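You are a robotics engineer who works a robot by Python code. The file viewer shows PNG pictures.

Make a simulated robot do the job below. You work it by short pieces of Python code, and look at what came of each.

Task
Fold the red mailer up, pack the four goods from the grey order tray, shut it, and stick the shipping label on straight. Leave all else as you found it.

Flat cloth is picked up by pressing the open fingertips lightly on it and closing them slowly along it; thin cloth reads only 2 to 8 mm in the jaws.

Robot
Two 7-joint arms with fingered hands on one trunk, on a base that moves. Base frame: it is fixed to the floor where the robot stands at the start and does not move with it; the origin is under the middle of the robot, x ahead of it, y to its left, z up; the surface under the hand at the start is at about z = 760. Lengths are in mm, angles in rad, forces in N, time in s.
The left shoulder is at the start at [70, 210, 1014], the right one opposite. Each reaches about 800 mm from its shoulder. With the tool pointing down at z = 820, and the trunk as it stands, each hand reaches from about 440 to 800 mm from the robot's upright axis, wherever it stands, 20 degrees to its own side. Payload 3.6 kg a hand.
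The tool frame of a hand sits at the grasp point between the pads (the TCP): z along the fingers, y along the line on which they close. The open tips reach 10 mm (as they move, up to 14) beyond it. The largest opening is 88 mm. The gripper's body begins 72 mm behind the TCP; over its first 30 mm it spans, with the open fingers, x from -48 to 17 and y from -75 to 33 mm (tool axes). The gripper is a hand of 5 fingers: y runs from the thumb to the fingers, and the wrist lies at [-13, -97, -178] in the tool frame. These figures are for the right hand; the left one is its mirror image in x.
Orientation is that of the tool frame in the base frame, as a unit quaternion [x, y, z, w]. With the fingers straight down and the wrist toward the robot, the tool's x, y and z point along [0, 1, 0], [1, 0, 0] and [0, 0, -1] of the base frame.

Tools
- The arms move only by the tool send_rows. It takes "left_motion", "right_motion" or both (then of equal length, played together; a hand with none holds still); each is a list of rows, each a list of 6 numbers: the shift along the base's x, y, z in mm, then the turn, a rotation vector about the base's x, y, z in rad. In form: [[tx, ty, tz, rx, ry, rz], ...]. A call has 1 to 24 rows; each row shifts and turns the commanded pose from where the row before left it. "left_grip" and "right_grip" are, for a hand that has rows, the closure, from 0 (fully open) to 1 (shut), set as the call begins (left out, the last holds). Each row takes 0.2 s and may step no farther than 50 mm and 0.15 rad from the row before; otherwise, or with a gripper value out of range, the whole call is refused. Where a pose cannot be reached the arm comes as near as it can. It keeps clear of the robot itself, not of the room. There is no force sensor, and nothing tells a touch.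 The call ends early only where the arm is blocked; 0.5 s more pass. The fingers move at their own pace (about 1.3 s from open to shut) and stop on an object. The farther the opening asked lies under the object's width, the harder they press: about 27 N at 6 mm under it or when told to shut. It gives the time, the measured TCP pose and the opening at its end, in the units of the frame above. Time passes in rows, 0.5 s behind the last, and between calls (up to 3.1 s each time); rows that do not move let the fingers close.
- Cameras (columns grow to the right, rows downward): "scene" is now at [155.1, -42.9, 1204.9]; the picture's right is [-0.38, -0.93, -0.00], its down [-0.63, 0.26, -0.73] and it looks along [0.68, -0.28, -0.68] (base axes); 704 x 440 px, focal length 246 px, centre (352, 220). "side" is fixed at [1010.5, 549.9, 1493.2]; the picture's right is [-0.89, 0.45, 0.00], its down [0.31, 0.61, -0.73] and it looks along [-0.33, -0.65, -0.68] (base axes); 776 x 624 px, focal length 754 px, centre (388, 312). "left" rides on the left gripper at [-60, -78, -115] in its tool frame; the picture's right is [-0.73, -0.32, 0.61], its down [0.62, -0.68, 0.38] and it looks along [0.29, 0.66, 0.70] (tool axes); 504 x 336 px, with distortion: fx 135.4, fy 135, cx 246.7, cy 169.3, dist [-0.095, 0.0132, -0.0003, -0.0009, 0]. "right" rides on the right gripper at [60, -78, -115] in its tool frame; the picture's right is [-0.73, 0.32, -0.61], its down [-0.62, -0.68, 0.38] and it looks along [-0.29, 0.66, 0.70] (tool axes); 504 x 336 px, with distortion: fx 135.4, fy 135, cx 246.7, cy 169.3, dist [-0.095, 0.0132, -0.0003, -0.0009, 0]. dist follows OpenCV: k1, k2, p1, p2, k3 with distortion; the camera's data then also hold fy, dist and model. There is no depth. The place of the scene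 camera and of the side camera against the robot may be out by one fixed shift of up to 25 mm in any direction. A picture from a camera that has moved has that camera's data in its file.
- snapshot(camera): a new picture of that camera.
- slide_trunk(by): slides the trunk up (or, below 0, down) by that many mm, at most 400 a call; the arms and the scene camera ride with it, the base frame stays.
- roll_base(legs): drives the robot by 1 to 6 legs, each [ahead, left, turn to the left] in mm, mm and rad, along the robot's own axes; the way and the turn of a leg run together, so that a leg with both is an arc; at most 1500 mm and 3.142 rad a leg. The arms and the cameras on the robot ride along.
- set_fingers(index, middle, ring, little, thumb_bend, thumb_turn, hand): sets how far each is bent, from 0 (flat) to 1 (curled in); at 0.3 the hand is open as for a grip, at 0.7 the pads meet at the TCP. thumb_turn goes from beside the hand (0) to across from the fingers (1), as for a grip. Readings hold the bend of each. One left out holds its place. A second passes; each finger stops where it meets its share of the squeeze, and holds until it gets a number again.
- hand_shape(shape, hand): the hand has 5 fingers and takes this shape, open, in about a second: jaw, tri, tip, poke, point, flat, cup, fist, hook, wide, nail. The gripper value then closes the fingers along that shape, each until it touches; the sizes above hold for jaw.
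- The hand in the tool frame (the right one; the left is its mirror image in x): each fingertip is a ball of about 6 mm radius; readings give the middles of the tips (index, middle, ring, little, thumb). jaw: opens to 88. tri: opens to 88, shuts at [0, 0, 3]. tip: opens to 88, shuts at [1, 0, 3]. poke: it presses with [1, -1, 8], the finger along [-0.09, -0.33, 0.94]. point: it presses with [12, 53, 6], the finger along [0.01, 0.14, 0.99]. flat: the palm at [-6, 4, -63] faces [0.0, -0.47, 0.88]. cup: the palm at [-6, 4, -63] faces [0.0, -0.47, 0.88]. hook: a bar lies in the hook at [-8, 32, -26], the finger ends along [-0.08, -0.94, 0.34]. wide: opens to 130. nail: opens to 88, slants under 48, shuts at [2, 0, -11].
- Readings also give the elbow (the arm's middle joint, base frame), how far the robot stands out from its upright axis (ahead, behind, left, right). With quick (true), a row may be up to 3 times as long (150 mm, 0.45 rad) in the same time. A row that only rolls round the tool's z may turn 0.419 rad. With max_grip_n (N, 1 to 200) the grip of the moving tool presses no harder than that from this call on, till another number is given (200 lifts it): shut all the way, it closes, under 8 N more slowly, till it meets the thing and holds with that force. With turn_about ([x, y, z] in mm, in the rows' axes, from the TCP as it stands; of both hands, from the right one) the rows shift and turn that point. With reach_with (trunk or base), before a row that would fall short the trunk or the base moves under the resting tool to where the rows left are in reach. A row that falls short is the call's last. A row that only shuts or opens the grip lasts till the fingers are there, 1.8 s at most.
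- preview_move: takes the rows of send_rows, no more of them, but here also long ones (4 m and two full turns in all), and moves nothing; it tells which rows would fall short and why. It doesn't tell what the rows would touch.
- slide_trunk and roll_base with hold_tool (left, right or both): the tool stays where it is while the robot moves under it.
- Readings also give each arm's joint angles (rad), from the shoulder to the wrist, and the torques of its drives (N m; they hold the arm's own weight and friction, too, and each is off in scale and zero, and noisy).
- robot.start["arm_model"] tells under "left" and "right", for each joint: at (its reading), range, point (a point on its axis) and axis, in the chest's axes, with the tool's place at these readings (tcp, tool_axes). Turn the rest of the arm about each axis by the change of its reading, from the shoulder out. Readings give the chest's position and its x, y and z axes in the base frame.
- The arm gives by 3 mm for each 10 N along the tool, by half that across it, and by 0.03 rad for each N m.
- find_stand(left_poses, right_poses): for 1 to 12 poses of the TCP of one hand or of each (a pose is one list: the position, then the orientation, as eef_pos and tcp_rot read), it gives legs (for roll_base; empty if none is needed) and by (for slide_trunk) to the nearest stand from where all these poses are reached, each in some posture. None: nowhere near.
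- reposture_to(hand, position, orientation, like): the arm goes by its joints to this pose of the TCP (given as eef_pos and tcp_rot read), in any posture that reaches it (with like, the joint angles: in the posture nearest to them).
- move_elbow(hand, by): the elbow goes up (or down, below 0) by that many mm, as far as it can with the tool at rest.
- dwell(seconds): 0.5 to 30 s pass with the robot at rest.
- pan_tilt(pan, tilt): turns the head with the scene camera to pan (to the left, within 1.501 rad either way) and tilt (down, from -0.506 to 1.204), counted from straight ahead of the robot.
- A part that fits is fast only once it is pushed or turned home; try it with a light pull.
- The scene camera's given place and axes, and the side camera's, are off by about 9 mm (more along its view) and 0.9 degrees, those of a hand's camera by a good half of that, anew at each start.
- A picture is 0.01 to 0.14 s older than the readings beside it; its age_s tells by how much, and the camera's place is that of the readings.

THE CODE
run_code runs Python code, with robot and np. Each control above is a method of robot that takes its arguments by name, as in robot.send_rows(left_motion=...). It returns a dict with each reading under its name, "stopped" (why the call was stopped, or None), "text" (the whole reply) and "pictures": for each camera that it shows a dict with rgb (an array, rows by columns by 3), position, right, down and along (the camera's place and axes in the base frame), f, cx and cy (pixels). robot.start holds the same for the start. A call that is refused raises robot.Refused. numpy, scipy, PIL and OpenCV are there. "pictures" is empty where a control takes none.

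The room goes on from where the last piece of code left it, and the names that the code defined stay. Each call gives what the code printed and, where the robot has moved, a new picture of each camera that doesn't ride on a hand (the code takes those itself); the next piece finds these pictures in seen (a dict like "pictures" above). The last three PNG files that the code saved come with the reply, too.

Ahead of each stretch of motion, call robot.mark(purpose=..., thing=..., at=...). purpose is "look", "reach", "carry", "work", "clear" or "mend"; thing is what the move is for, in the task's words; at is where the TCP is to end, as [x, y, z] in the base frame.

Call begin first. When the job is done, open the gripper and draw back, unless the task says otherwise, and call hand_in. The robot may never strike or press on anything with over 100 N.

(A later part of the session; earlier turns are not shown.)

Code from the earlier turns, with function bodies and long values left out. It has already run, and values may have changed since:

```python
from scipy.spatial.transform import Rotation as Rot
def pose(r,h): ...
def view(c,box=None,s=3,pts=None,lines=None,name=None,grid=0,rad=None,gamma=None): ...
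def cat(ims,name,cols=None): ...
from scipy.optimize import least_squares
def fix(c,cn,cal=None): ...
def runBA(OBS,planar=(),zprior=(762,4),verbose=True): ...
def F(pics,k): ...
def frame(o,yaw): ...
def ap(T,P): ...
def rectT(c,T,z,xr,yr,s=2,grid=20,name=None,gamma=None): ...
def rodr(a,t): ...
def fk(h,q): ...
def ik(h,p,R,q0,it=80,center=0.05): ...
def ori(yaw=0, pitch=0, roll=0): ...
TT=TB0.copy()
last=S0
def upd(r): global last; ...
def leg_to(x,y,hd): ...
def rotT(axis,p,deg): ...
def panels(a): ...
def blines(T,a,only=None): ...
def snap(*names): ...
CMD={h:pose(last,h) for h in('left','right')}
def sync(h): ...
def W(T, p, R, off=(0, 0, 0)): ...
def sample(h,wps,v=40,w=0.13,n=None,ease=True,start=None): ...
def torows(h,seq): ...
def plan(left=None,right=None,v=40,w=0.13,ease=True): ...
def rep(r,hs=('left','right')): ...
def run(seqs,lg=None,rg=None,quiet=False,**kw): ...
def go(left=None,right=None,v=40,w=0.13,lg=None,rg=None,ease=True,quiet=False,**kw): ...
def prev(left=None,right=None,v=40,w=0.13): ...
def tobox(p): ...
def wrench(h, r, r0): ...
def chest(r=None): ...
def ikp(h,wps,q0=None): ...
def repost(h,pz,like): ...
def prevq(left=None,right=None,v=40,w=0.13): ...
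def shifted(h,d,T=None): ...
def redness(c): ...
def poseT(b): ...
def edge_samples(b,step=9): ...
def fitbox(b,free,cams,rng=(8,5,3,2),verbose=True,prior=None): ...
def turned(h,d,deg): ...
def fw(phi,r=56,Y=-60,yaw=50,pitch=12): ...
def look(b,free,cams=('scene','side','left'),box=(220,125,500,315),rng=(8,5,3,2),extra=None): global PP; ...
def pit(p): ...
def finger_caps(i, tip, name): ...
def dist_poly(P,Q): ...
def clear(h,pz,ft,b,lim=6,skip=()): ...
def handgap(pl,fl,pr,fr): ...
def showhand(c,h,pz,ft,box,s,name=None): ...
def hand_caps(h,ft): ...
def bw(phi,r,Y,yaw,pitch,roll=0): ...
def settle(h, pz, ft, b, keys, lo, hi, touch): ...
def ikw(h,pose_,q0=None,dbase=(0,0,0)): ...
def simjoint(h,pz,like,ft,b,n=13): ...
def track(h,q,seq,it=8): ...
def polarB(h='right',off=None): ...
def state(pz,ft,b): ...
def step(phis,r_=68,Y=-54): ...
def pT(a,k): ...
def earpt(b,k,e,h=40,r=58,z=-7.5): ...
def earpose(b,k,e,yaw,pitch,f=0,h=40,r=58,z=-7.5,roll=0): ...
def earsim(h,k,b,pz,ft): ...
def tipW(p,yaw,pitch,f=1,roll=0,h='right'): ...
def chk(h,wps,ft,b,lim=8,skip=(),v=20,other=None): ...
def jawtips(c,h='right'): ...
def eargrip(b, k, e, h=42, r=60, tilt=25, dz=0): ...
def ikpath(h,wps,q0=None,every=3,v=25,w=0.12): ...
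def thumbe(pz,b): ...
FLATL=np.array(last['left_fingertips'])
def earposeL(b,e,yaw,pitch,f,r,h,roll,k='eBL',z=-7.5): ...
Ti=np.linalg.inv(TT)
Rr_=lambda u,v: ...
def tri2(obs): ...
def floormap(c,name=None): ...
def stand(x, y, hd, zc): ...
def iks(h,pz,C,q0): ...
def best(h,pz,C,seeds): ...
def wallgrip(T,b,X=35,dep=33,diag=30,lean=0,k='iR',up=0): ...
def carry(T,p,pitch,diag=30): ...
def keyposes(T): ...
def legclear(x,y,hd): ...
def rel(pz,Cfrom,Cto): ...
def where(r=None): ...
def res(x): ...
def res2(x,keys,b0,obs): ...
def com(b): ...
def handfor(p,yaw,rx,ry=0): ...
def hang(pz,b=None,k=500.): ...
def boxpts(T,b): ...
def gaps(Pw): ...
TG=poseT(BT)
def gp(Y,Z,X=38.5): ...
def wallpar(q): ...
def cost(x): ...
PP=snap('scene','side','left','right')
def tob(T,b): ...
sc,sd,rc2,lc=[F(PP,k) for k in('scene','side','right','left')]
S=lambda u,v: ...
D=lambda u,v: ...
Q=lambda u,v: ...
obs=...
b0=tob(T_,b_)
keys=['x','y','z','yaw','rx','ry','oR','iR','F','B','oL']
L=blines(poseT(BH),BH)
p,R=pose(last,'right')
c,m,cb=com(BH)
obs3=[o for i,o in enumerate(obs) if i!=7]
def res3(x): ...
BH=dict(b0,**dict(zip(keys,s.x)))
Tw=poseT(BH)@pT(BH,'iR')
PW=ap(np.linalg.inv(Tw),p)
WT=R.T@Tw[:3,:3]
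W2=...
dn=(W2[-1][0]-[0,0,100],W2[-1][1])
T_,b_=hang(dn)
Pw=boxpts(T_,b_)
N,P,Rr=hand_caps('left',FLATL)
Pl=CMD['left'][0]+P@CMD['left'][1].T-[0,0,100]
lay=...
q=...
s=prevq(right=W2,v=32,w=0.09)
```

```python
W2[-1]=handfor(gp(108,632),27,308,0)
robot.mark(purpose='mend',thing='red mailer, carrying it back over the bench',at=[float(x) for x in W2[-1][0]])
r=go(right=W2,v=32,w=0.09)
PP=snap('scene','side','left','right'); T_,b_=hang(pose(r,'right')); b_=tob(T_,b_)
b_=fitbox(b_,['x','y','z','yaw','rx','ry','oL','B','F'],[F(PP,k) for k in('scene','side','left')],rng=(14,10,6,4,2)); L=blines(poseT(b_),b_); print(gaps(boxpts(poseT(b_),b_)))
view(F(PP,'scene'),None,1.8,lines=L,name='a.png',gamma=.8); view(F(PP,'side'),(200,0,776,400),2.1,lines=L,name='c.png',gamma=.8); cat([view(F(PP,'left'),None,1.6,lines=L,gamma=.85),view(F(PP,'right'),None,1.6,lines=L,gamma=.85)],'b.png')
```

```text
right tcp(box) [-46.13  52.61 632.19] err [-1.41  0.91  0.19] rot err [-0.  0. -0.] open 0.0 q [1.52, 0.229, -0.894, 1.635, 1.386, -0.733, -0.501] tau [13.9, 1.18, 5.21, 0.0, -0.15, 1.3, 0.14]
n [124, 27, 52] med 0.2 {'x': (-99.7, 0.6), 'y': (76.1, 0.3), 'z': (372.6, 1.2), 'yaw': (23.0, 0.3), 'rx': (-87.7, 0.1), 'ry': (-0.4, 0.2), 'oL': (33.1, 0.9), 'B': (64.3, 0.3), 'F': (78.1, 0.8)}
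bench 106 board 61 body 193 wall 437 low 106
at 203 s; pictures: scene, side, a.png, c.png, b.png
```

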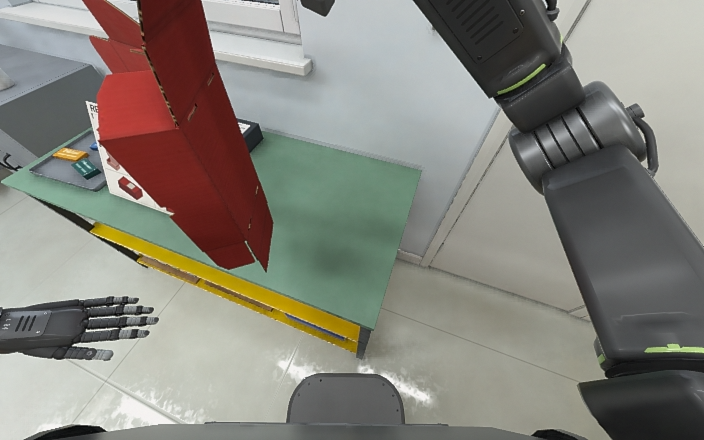

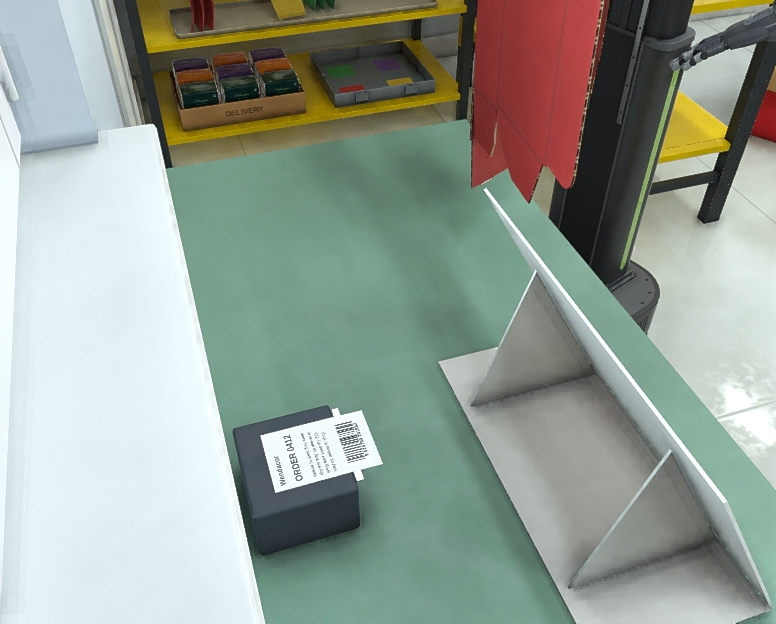

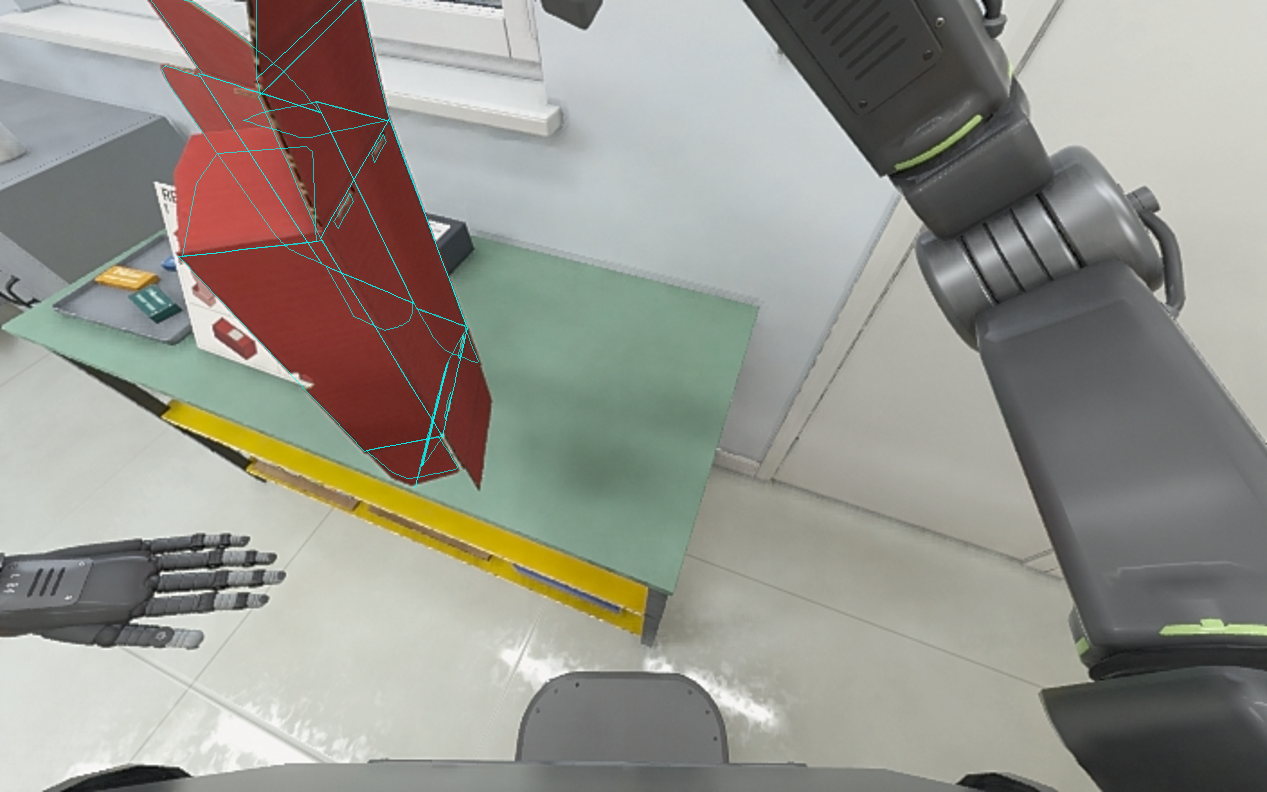

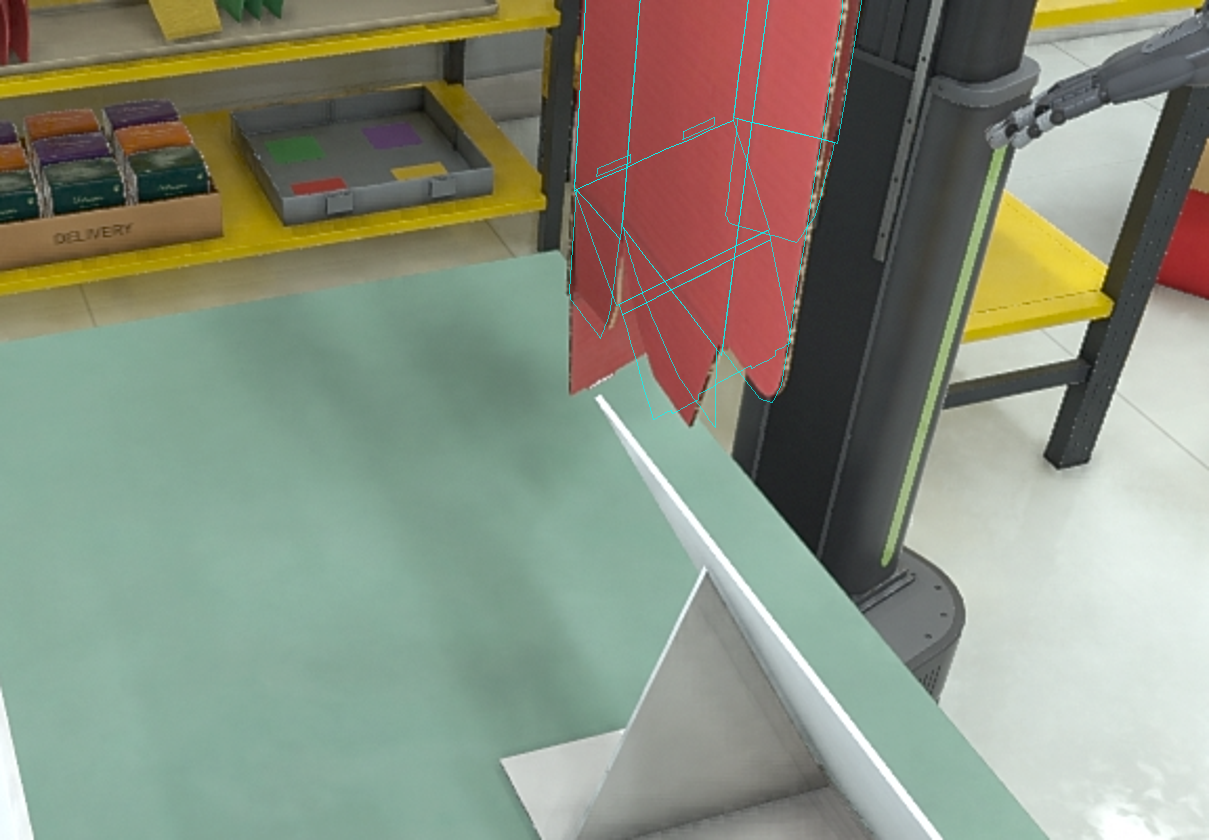

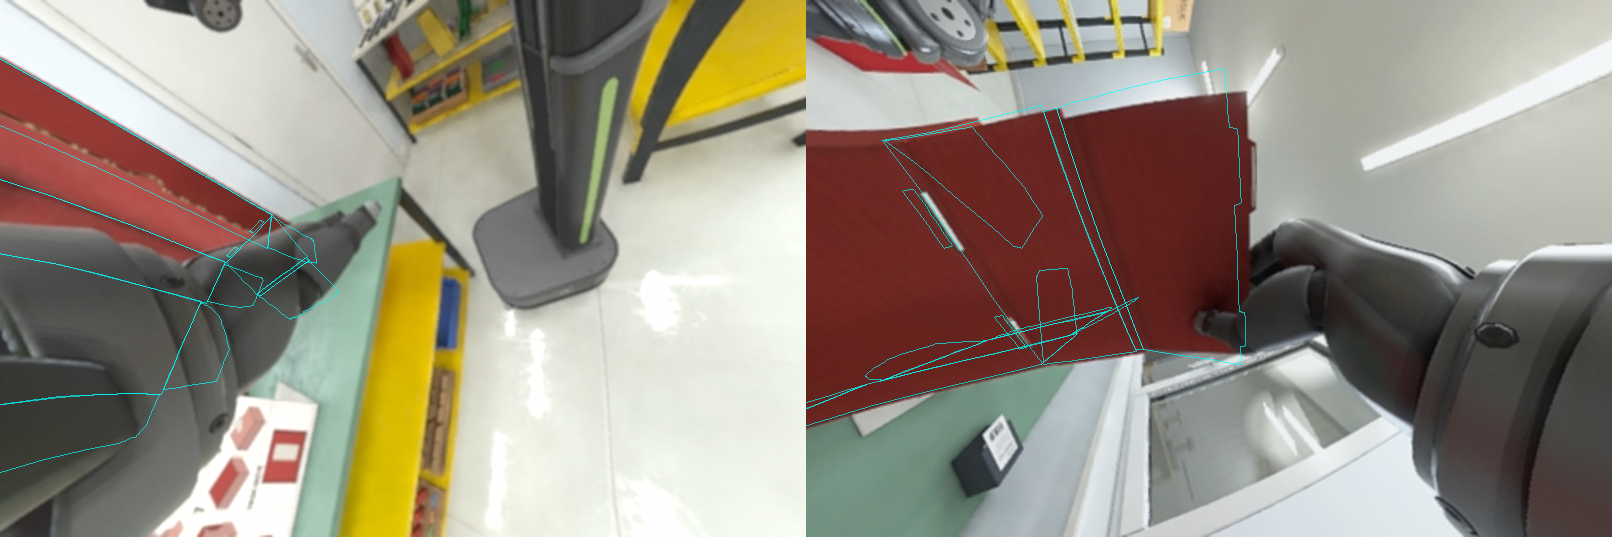

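```python
b_=fitbox(dict(b_,oL=2,eFR=60),['x','y','z','yaw','rx','ry','oL','B','F','eFR','dL','eBL','oR','iR','sR'],[F(PP,k) for k in('scene','side','left','right')],rng=(8,5,3,2))
Th=poseT(b_); print(gaps(boxpts(Th,b_))); tipm=ap(Th@pT(b_,'iL'),(36,289,0)); print('tip',ap(Ti,tipm),'hand',ap(Ti,CMD['right'][0]),np.linalg.norm(tipm-CMD['right'][0]))
dz=ap(Ti,tipm)[2]
for tau in(0,8,16,25,35,45,60):
    M=np.eye(4); M[:3,3]=[0,0,-dz]; ax=Th[:3,0]*[1,1,0]; M=rotT(ax/np.linalg.norm(ax),tipm-[0,0,dz],tau)@M
    print(tau,gaps(boxpts(M@Th,b_)),np.round(ap(np.linalg.inv(TG),ap(M,CMD['right'][0]))))
print('tip in goal frame',ap(np.linalg.inv(TG),tipm))
```

```text
n [165, 54, 55, 86] med 0.3 {'x': (-95.9, 0.3), 'y': (76.0, 0.3), 'z': (377.5, 0.3), 'yaw': (24.8, 0.2), 'rx': (-87.8, 0.1), 'ry': (-0.1, 0.1), 'oL': (4.4, 0.4), 'B': (62.6, 0.2), 'F': (72.5, 0.5), 'eFR': (64.5, 1.7), 'dL': (2.9, 0.7), 'eBL': (-0.8, 2.1), 'oR': (-8.7, 0.7), 'iR': (-10.5, 10.6), 'sR': (-3.6, 10.0)}
bench 87 board 55 body 187 wall 435 low 87
tip [-67.99 103.2   89.32] hand [-44.73  51.71 632.  ] 545.6166106922954
0 bench 0 board 23 body 188 wall 435 low -2 [ 38. 108. 543.]
8 bench 0 board 29 body 190 wall 410 low -2 [ 36.  33. 530.]
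16 bench 0 board 31 body 192 wall 380 low -2 [ 33. -39. 506.]
25 bench 0 board 999 body 195 wall 347 low -2 [  30. -116.  468.]
35 bench 0 board 999 body 197 wall 313 low -2 [  27. -193.  412.]
45 bench 0 board 999 body 199 wall 285 low -2 [  25. -259.  344.]
60 bench 0 board 999 body 202 wall 236 low -1 [  22. -333.  222.]
tip in goal frame [ 41.14 164.44  89.32]
at 203 s; pictures: none, as the robot has not moved
```

```python
TB=TG; R0=CMD['right'][1]
def layp(Y,Z,dtilt,dyaw=0,X=37):
    ax=TG[:3,0]; return ap(TG,(X,Y,Z)),Rot.from_euler('z',dyaw,degrees=True).as_matrix()@Rot.from_rotvec(ax*np.radians(dtilt)).as_matrix()@R0
arc=[layp(92,565,0),layp(78,541,0)]+[layp(143-545*np.sin(np.radians(t)),545*np.cos(np.radians(t))-2,d,1) for t,d in[(14,1),(22,2),(31,4),(40,5)]]
s=prevq(right=arc,v=30); print(s); assert 'every row' in s
robot.mark(purpose='mend',thing='red mailer, laying it back on the bench',at=[float(x) for x in arc[-1][0]])
r=go(right=arc,v=28)
PP=snap('scene','side','left','right')
M=np.eye(4); M[:3,3]=ap(TG,(41,143,0))-tipm; M=rotT(TG[:3,0],ap(TG,(41,143,0)),35)@M; b2=tob(M@Th,dict(b_,oR=0,sR=0,iR=0))
b2=fitbox(b2,['x','y','z','yaw','rx','ry','oL','B','F','oR','iR'],[F(PP,k) for k in('scene','side','right')],rng=(14,10,6,4,2)); L=blines(poseT(b2),b2); print(gaps(boxpts(poseT(b2),b2)))
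view(F(PP,'scene'),None,1.8,lines=L,name='a.png',gamma=.8); view(F(PP,'side'),(200,0,776,400),2.1,lines=L,name='c.png',gamma=.8)
```

```text
15 rows: every row is in reach
right tcp(box) [  37.64 -205.8   416.59] err [0.64 1.52 1.1 ] rot err [ 0.    0.01 -0.  ] open 0.0 q [0.66, 0.792, -0.346, 1.658, 2.251, -1.007, -1.644] tau [10.59, 7.38, 4.88, 2.49, 0.73, 0.63, 0.05]
n [171, 76, 166] med 0.44 {'x': (-10.6, 0.4), 'y': (-100.4, 0.5), 'z': (211.5, 0.4), 'yaw': (27.1, 0.3), 'rx': (-51.1, 0.1), 'ry': (0.2, 0.2), 'oL': (9.7, 0.5), 'B': (57.7, 0.5), 'F': (76.0, 0.6), 'oR': (-0.8, 0.7), 'iR': (0.8, 1.9)}
bench 0 board 999 body 199 wall 283 low -4
at 207 s; pictures: scene, side, a.png, c.png
```

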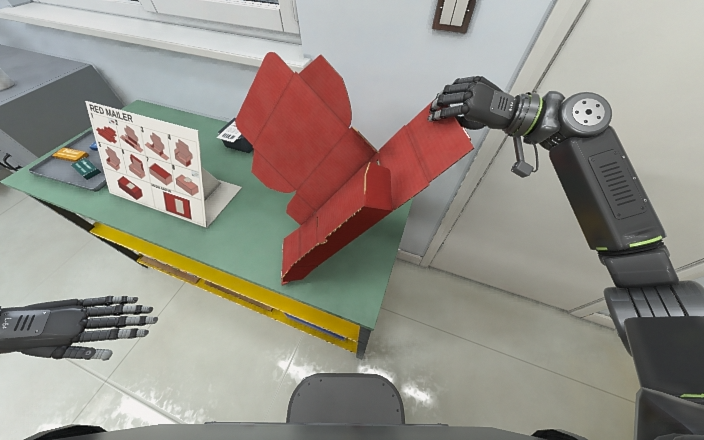

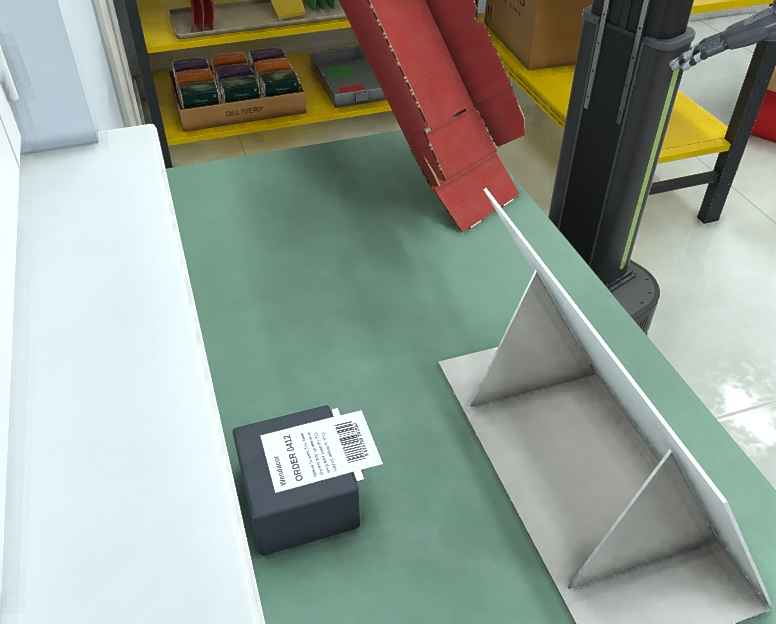

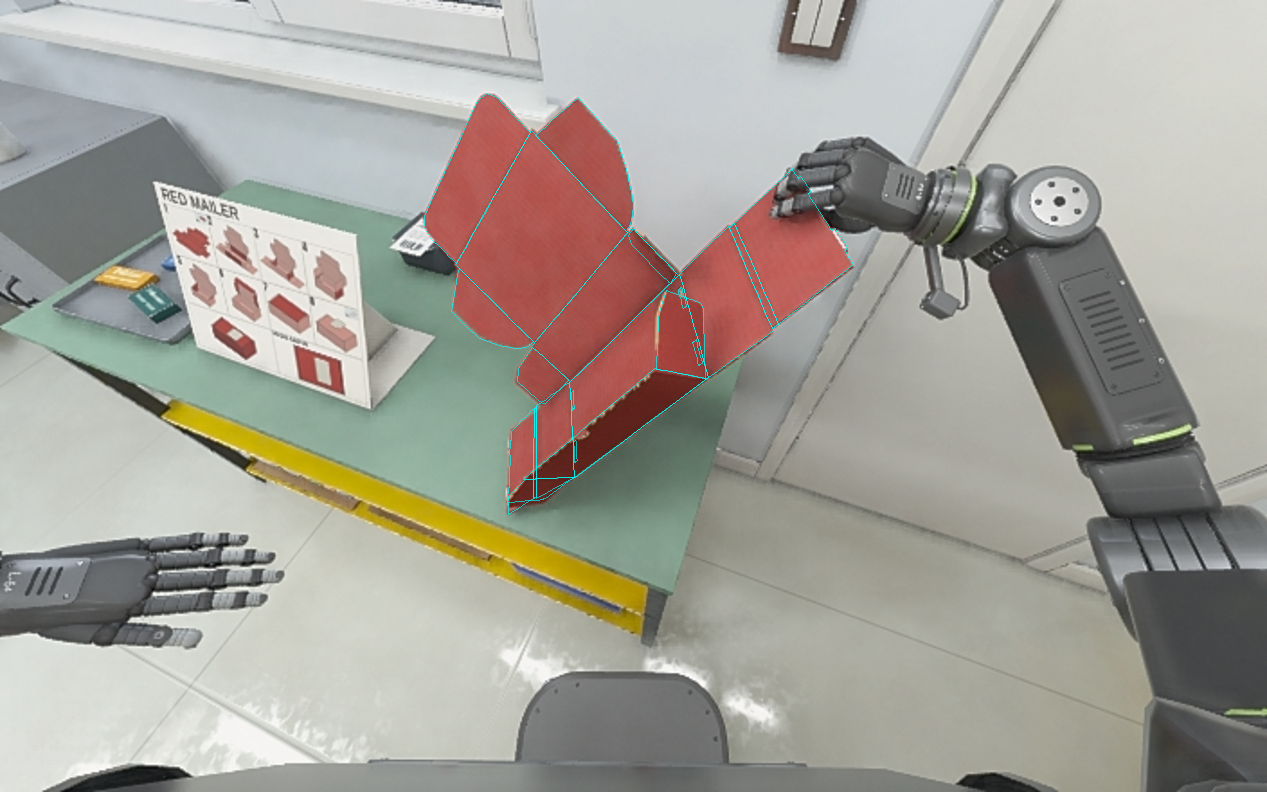

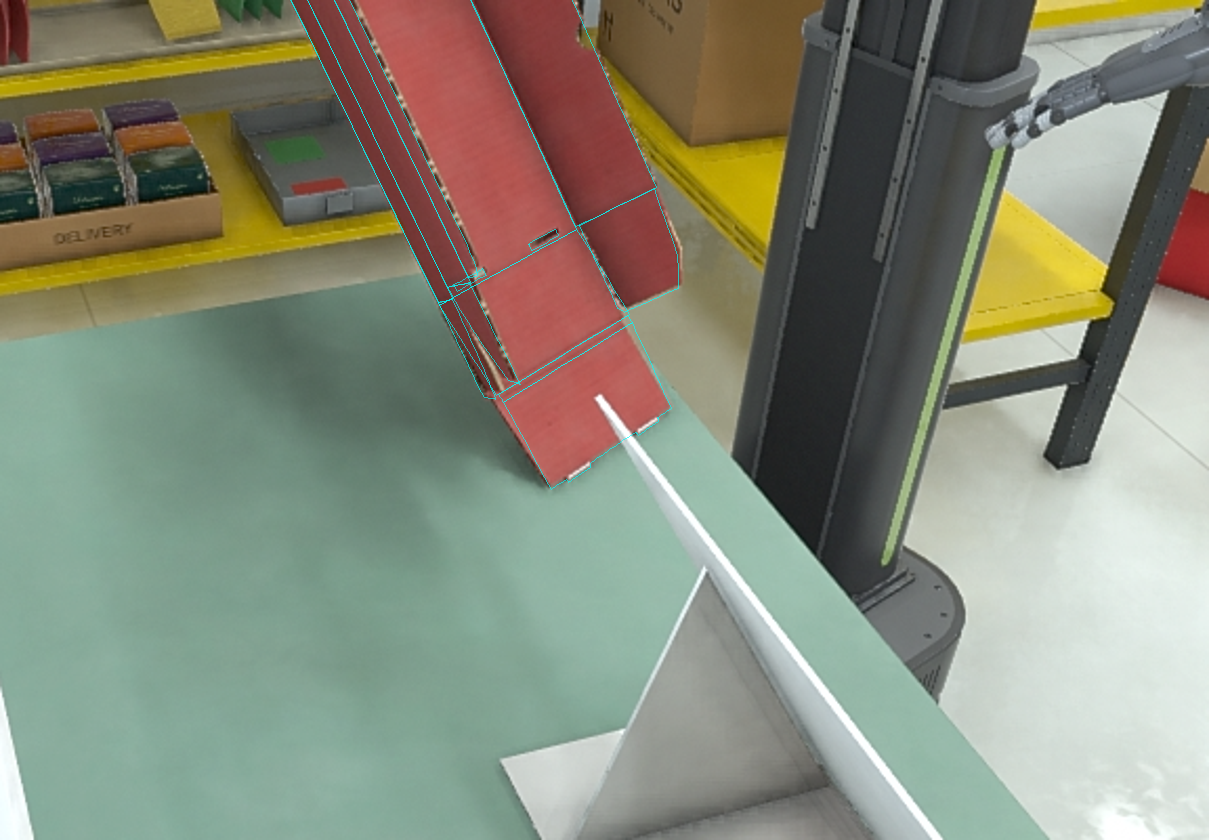

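```python
robot.mark(purpose='mend',thing='red mailer, laying it back on the bench',at=[float(x) for x in layp(-252,62,14)[0]])
r=upd(robot.slide_trunk(by=-170)); sync('left'); sync('right'); print(r['chest position'],np.round(tobox(CMD['right'][0])))
end=[layp(-232,165,9,1),layp(-248,100,13,1),layp(-252,62,15,1)]
s=prevq(right=end,v=26); print(s); assert 'every row' in s
r=go(right=end,v=26)
BX=dict(b2,x=-30,y=-62,z=0,yaw=27,rx=0,ry=0,oL=0,oR=13,sR=10,iR=10,B=52,eFR=66,eBR=70)
BX=look(BX,['x','y','yaw','B','lid','F','eBL','eFL','eFR','eBR','oR','iR','oL'],cams=('scene','side','right'),box=(180,60,520,330),rng=(12,8,5,3,2))
```

```text
[-46.3, -579.3, 1083.1] [  37. -205.  247.]
9 rows: every row is in reach
right tcp(box) [  36.36 -252.7    61.29] err [-0.64 -0.7  -0.71] rot err [-0.    0.    0.01] open 0.0 q [0.454, 0.579, -0.26, 1.108, 2.402, -1.356, -2.206] tau [10.51, 7.87, 2.78, 3.84, 0.66, 0.05, -0.02]
n [186, 86, 33] med 0.66 {'x': (-39.7, 0.4), 'y': (-74.8, 0.5), 'yaw': (30.4, 0.1), 'B': (56.2, 0.9), 'lid': (-7.0, 1.3), 'F': (78.5, 0.8), 'eBL': (-1.9, 2.4), 'eFL': (-4.5, 1.1), 'eFR': (5.7, 0.5), 'eBR': (69.8, 1.4), 'oR': (21.5, 0.6), 'iR': (-0.5, 1.7), 'oL': (5.3, 0.5)}
at 212 s; pictures: scene, side, a.png, b.png, c.png
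```

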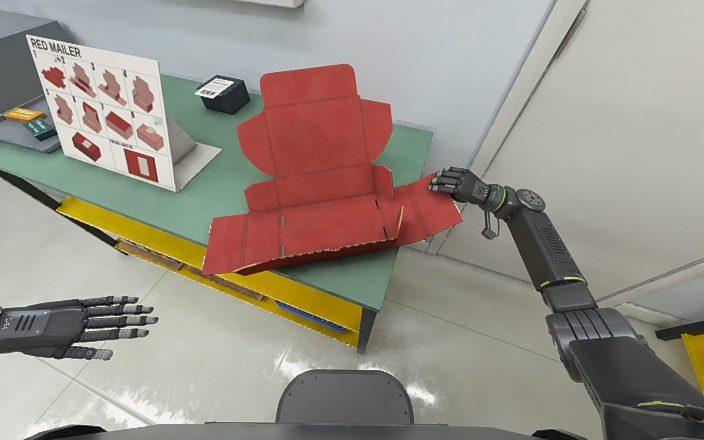

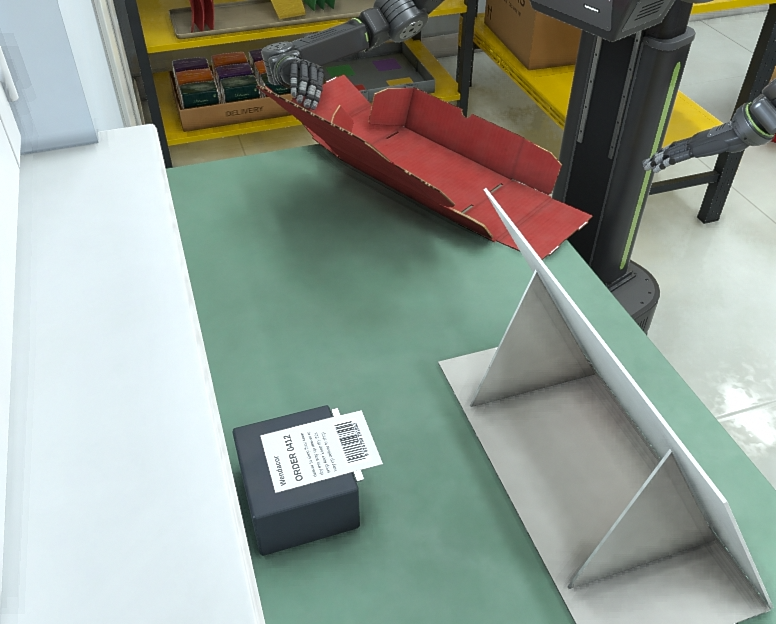

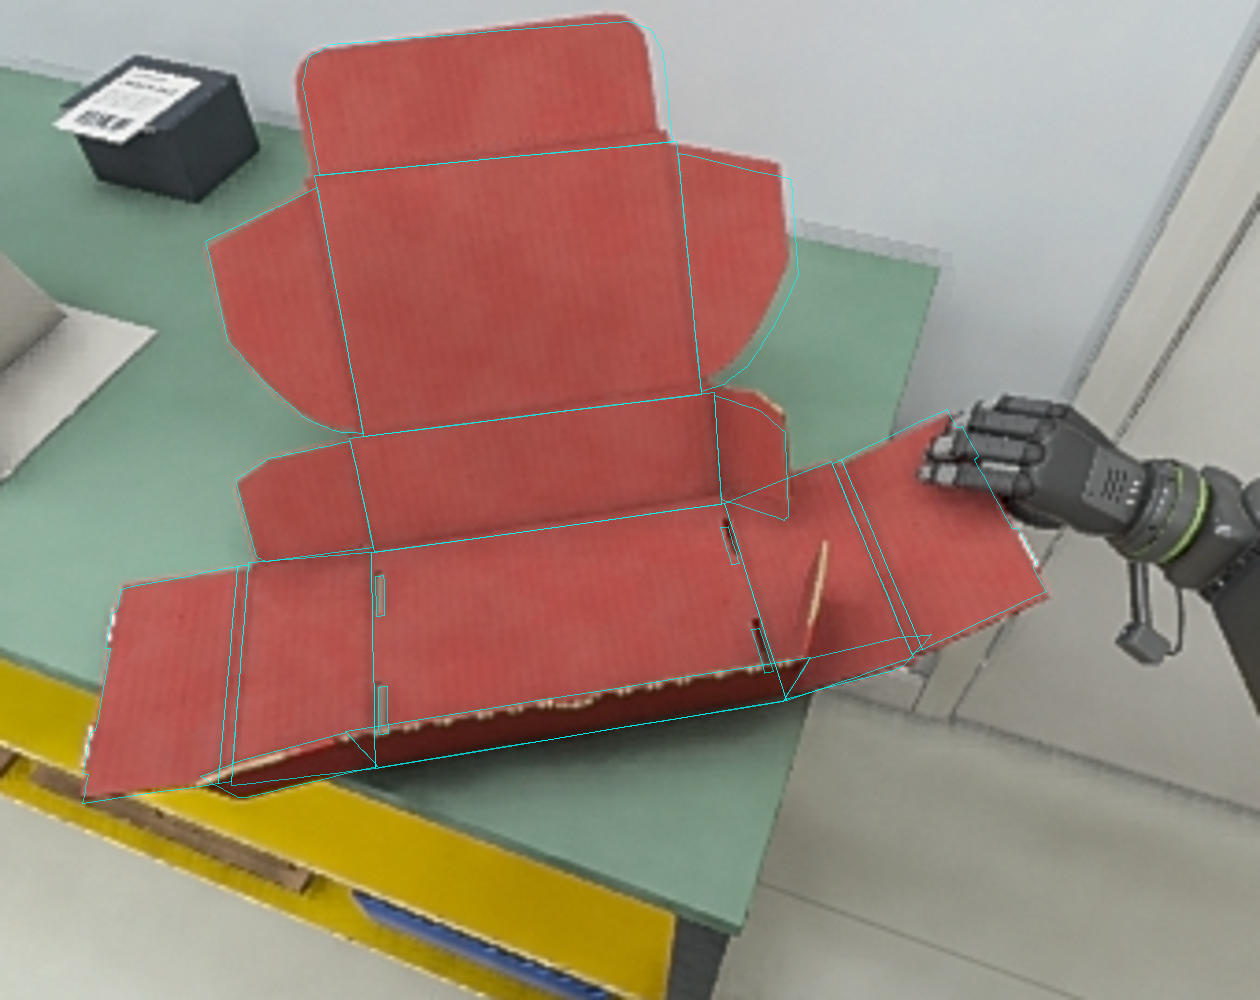

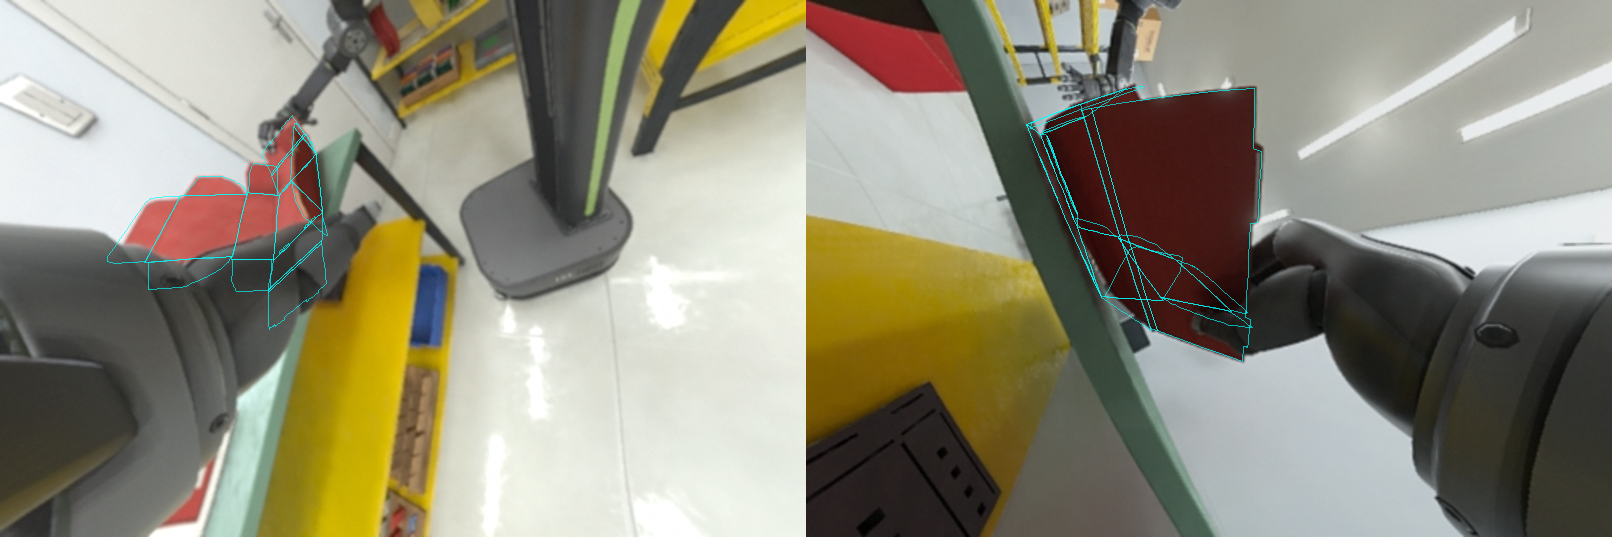

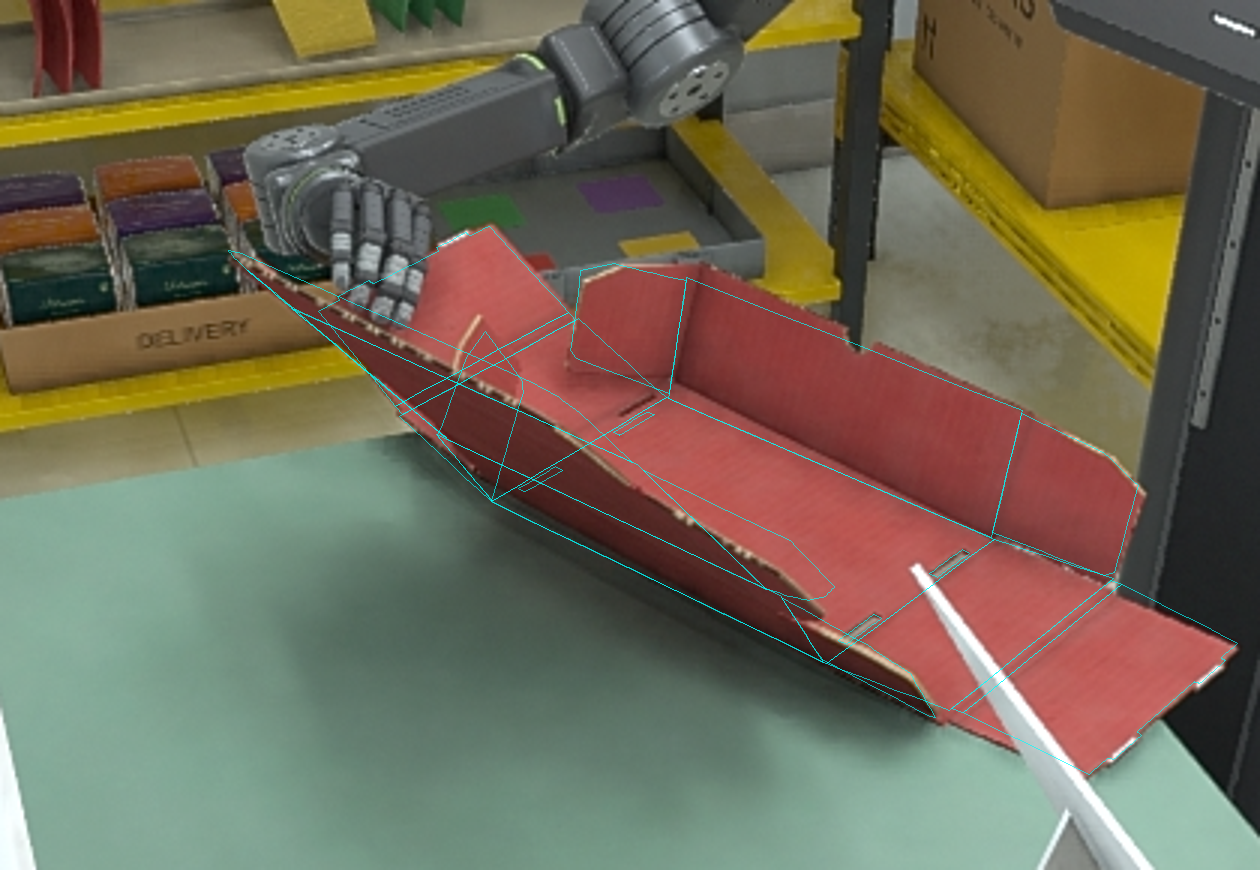

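```python
import inspect
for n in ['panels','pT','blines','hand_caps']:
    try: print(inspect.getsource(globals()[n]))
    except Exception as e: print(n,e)
BX['eFR']=65
BX=look(BX,['x','y','yaw','z','rx','oR','F','B','lid'],cams=('scene','side','left','right'),box=(180,60,520,330))
rep(last)
```

```text
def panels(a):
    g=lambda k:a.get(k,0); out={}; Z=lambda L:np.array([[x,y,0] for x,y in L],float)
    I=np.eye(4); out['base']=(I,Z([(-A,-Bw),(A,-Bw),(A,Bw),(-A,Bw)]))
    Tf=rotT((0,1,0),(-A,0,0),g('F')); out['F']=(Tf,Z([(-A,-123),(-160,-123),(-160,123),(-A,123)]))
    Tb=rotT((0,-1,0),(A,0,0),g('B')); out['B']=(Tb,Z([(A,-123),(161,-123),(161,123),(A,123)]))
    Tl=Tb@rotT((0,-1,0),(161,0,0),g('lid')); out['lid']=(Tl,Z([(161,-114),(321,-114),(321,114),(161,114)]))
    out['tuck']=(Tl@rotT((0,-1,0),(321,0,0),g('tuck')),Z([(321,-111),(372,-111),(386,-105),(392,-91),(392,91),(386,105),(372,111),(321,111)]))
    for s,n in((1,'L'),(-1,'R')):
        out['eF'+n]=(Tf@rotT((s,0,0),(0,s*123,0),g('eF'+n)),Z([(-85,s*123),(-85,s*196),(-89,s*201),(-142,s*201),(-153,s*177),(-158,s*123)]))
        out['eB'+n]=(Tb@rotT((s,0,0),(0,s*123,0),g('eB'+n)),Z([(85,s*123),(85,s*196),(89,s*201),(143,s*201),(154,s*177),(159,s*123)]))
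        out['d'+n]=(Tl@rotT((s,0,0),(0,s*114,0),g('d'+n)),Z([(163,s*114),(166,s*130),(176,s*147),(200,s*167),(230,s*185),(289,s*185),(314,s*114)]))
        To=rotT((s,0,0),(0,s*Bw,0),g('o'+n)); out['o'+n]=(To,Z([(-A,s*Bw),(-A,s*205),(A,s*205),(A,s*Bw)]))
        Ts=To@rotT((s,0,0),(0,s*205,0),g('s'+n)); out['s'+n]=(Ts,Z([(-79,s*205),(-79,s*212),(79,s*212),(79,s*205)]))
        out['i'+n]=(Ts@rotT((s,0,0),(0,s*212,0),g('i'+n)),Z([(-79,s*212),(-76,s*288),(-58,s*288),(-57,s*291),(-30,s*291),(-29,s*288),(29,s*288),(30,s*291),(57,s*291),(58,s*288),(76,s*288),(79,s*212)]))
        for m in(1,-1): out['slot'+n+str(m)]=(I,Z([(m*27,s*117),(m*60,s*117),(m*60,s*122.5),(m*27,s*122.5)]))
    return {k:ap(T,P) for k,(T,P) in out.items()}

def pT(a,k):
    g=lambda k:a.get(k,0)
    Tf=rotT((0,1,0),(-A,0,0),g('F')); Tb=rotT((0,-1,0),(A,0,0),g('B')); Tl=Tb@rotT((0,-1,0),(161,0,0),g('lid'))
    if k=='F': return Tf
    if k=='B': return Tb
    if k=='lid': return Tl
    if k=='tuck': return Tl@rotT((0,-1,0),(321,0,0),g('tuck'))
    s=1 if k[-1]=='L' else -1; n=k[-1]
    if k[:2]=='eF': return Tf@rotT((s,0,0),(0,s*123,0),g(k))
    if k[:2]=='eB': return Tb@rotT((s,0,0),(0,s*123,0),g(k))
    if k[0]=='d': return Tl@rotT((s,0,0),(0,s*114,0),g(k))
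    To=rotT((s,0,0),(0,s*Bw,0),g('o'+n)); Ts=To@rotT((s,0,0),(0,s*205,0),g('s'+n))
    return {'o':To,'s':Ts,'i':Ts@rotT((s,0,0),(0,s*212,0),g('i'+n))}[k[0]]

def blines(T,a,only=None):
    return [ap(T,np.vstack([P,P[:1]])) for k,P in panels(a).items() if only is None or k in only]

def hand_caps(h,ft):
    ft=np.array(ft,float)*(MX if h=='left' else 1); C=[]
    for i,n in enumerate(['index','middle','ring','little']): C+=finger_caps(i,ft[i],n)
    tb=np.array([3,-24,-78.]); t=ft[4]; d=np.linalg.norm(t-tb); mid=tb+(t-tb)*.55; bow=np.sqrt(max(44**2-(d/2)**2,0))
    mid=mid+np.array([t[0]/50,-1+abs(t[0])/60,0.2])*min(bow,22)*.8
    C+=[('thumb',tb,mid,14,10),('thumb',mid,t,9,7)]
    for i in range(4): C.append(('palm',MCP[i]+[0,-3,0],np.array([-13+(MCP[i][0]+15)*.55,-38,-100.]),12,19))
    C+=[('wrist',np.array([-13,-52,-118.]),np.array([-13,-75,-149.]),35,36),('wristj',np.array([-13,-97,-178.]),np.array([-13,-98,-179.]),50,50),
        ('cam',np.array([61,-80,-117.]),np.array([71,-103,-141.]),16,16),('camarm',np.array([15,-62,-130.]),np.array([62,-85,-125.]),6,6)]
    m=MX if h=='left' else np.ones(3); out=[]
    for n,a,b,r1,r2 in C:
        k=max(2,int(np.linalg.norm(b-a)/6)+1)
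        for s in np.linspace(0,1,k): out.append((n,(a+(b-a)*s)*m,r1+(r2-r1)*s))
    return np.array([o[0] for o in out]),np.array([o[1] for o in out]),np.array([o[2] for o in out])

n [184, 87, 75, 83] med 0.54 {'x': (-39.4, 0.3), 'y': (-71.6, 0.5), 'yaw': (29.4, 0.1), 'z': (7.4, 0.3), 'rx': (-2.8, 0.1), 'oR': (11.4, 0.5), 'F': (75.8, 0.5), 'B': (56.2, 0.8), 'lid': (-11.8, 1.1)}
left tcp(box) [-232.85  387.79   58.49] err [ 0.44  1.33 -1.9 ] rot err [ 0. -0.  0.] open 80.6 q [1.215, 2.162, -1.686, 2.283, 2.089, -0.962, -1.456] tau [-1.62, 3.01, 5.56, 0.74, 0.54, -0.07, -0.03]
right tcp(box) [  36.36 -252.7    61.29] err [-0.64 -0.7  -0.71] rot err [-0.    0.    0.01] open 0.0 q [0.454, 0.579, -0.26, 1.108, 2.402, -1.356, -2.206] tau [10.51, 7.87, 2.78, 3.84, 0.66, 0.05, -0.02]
at 212 s; pictures: a.png, b.png, c.png
```

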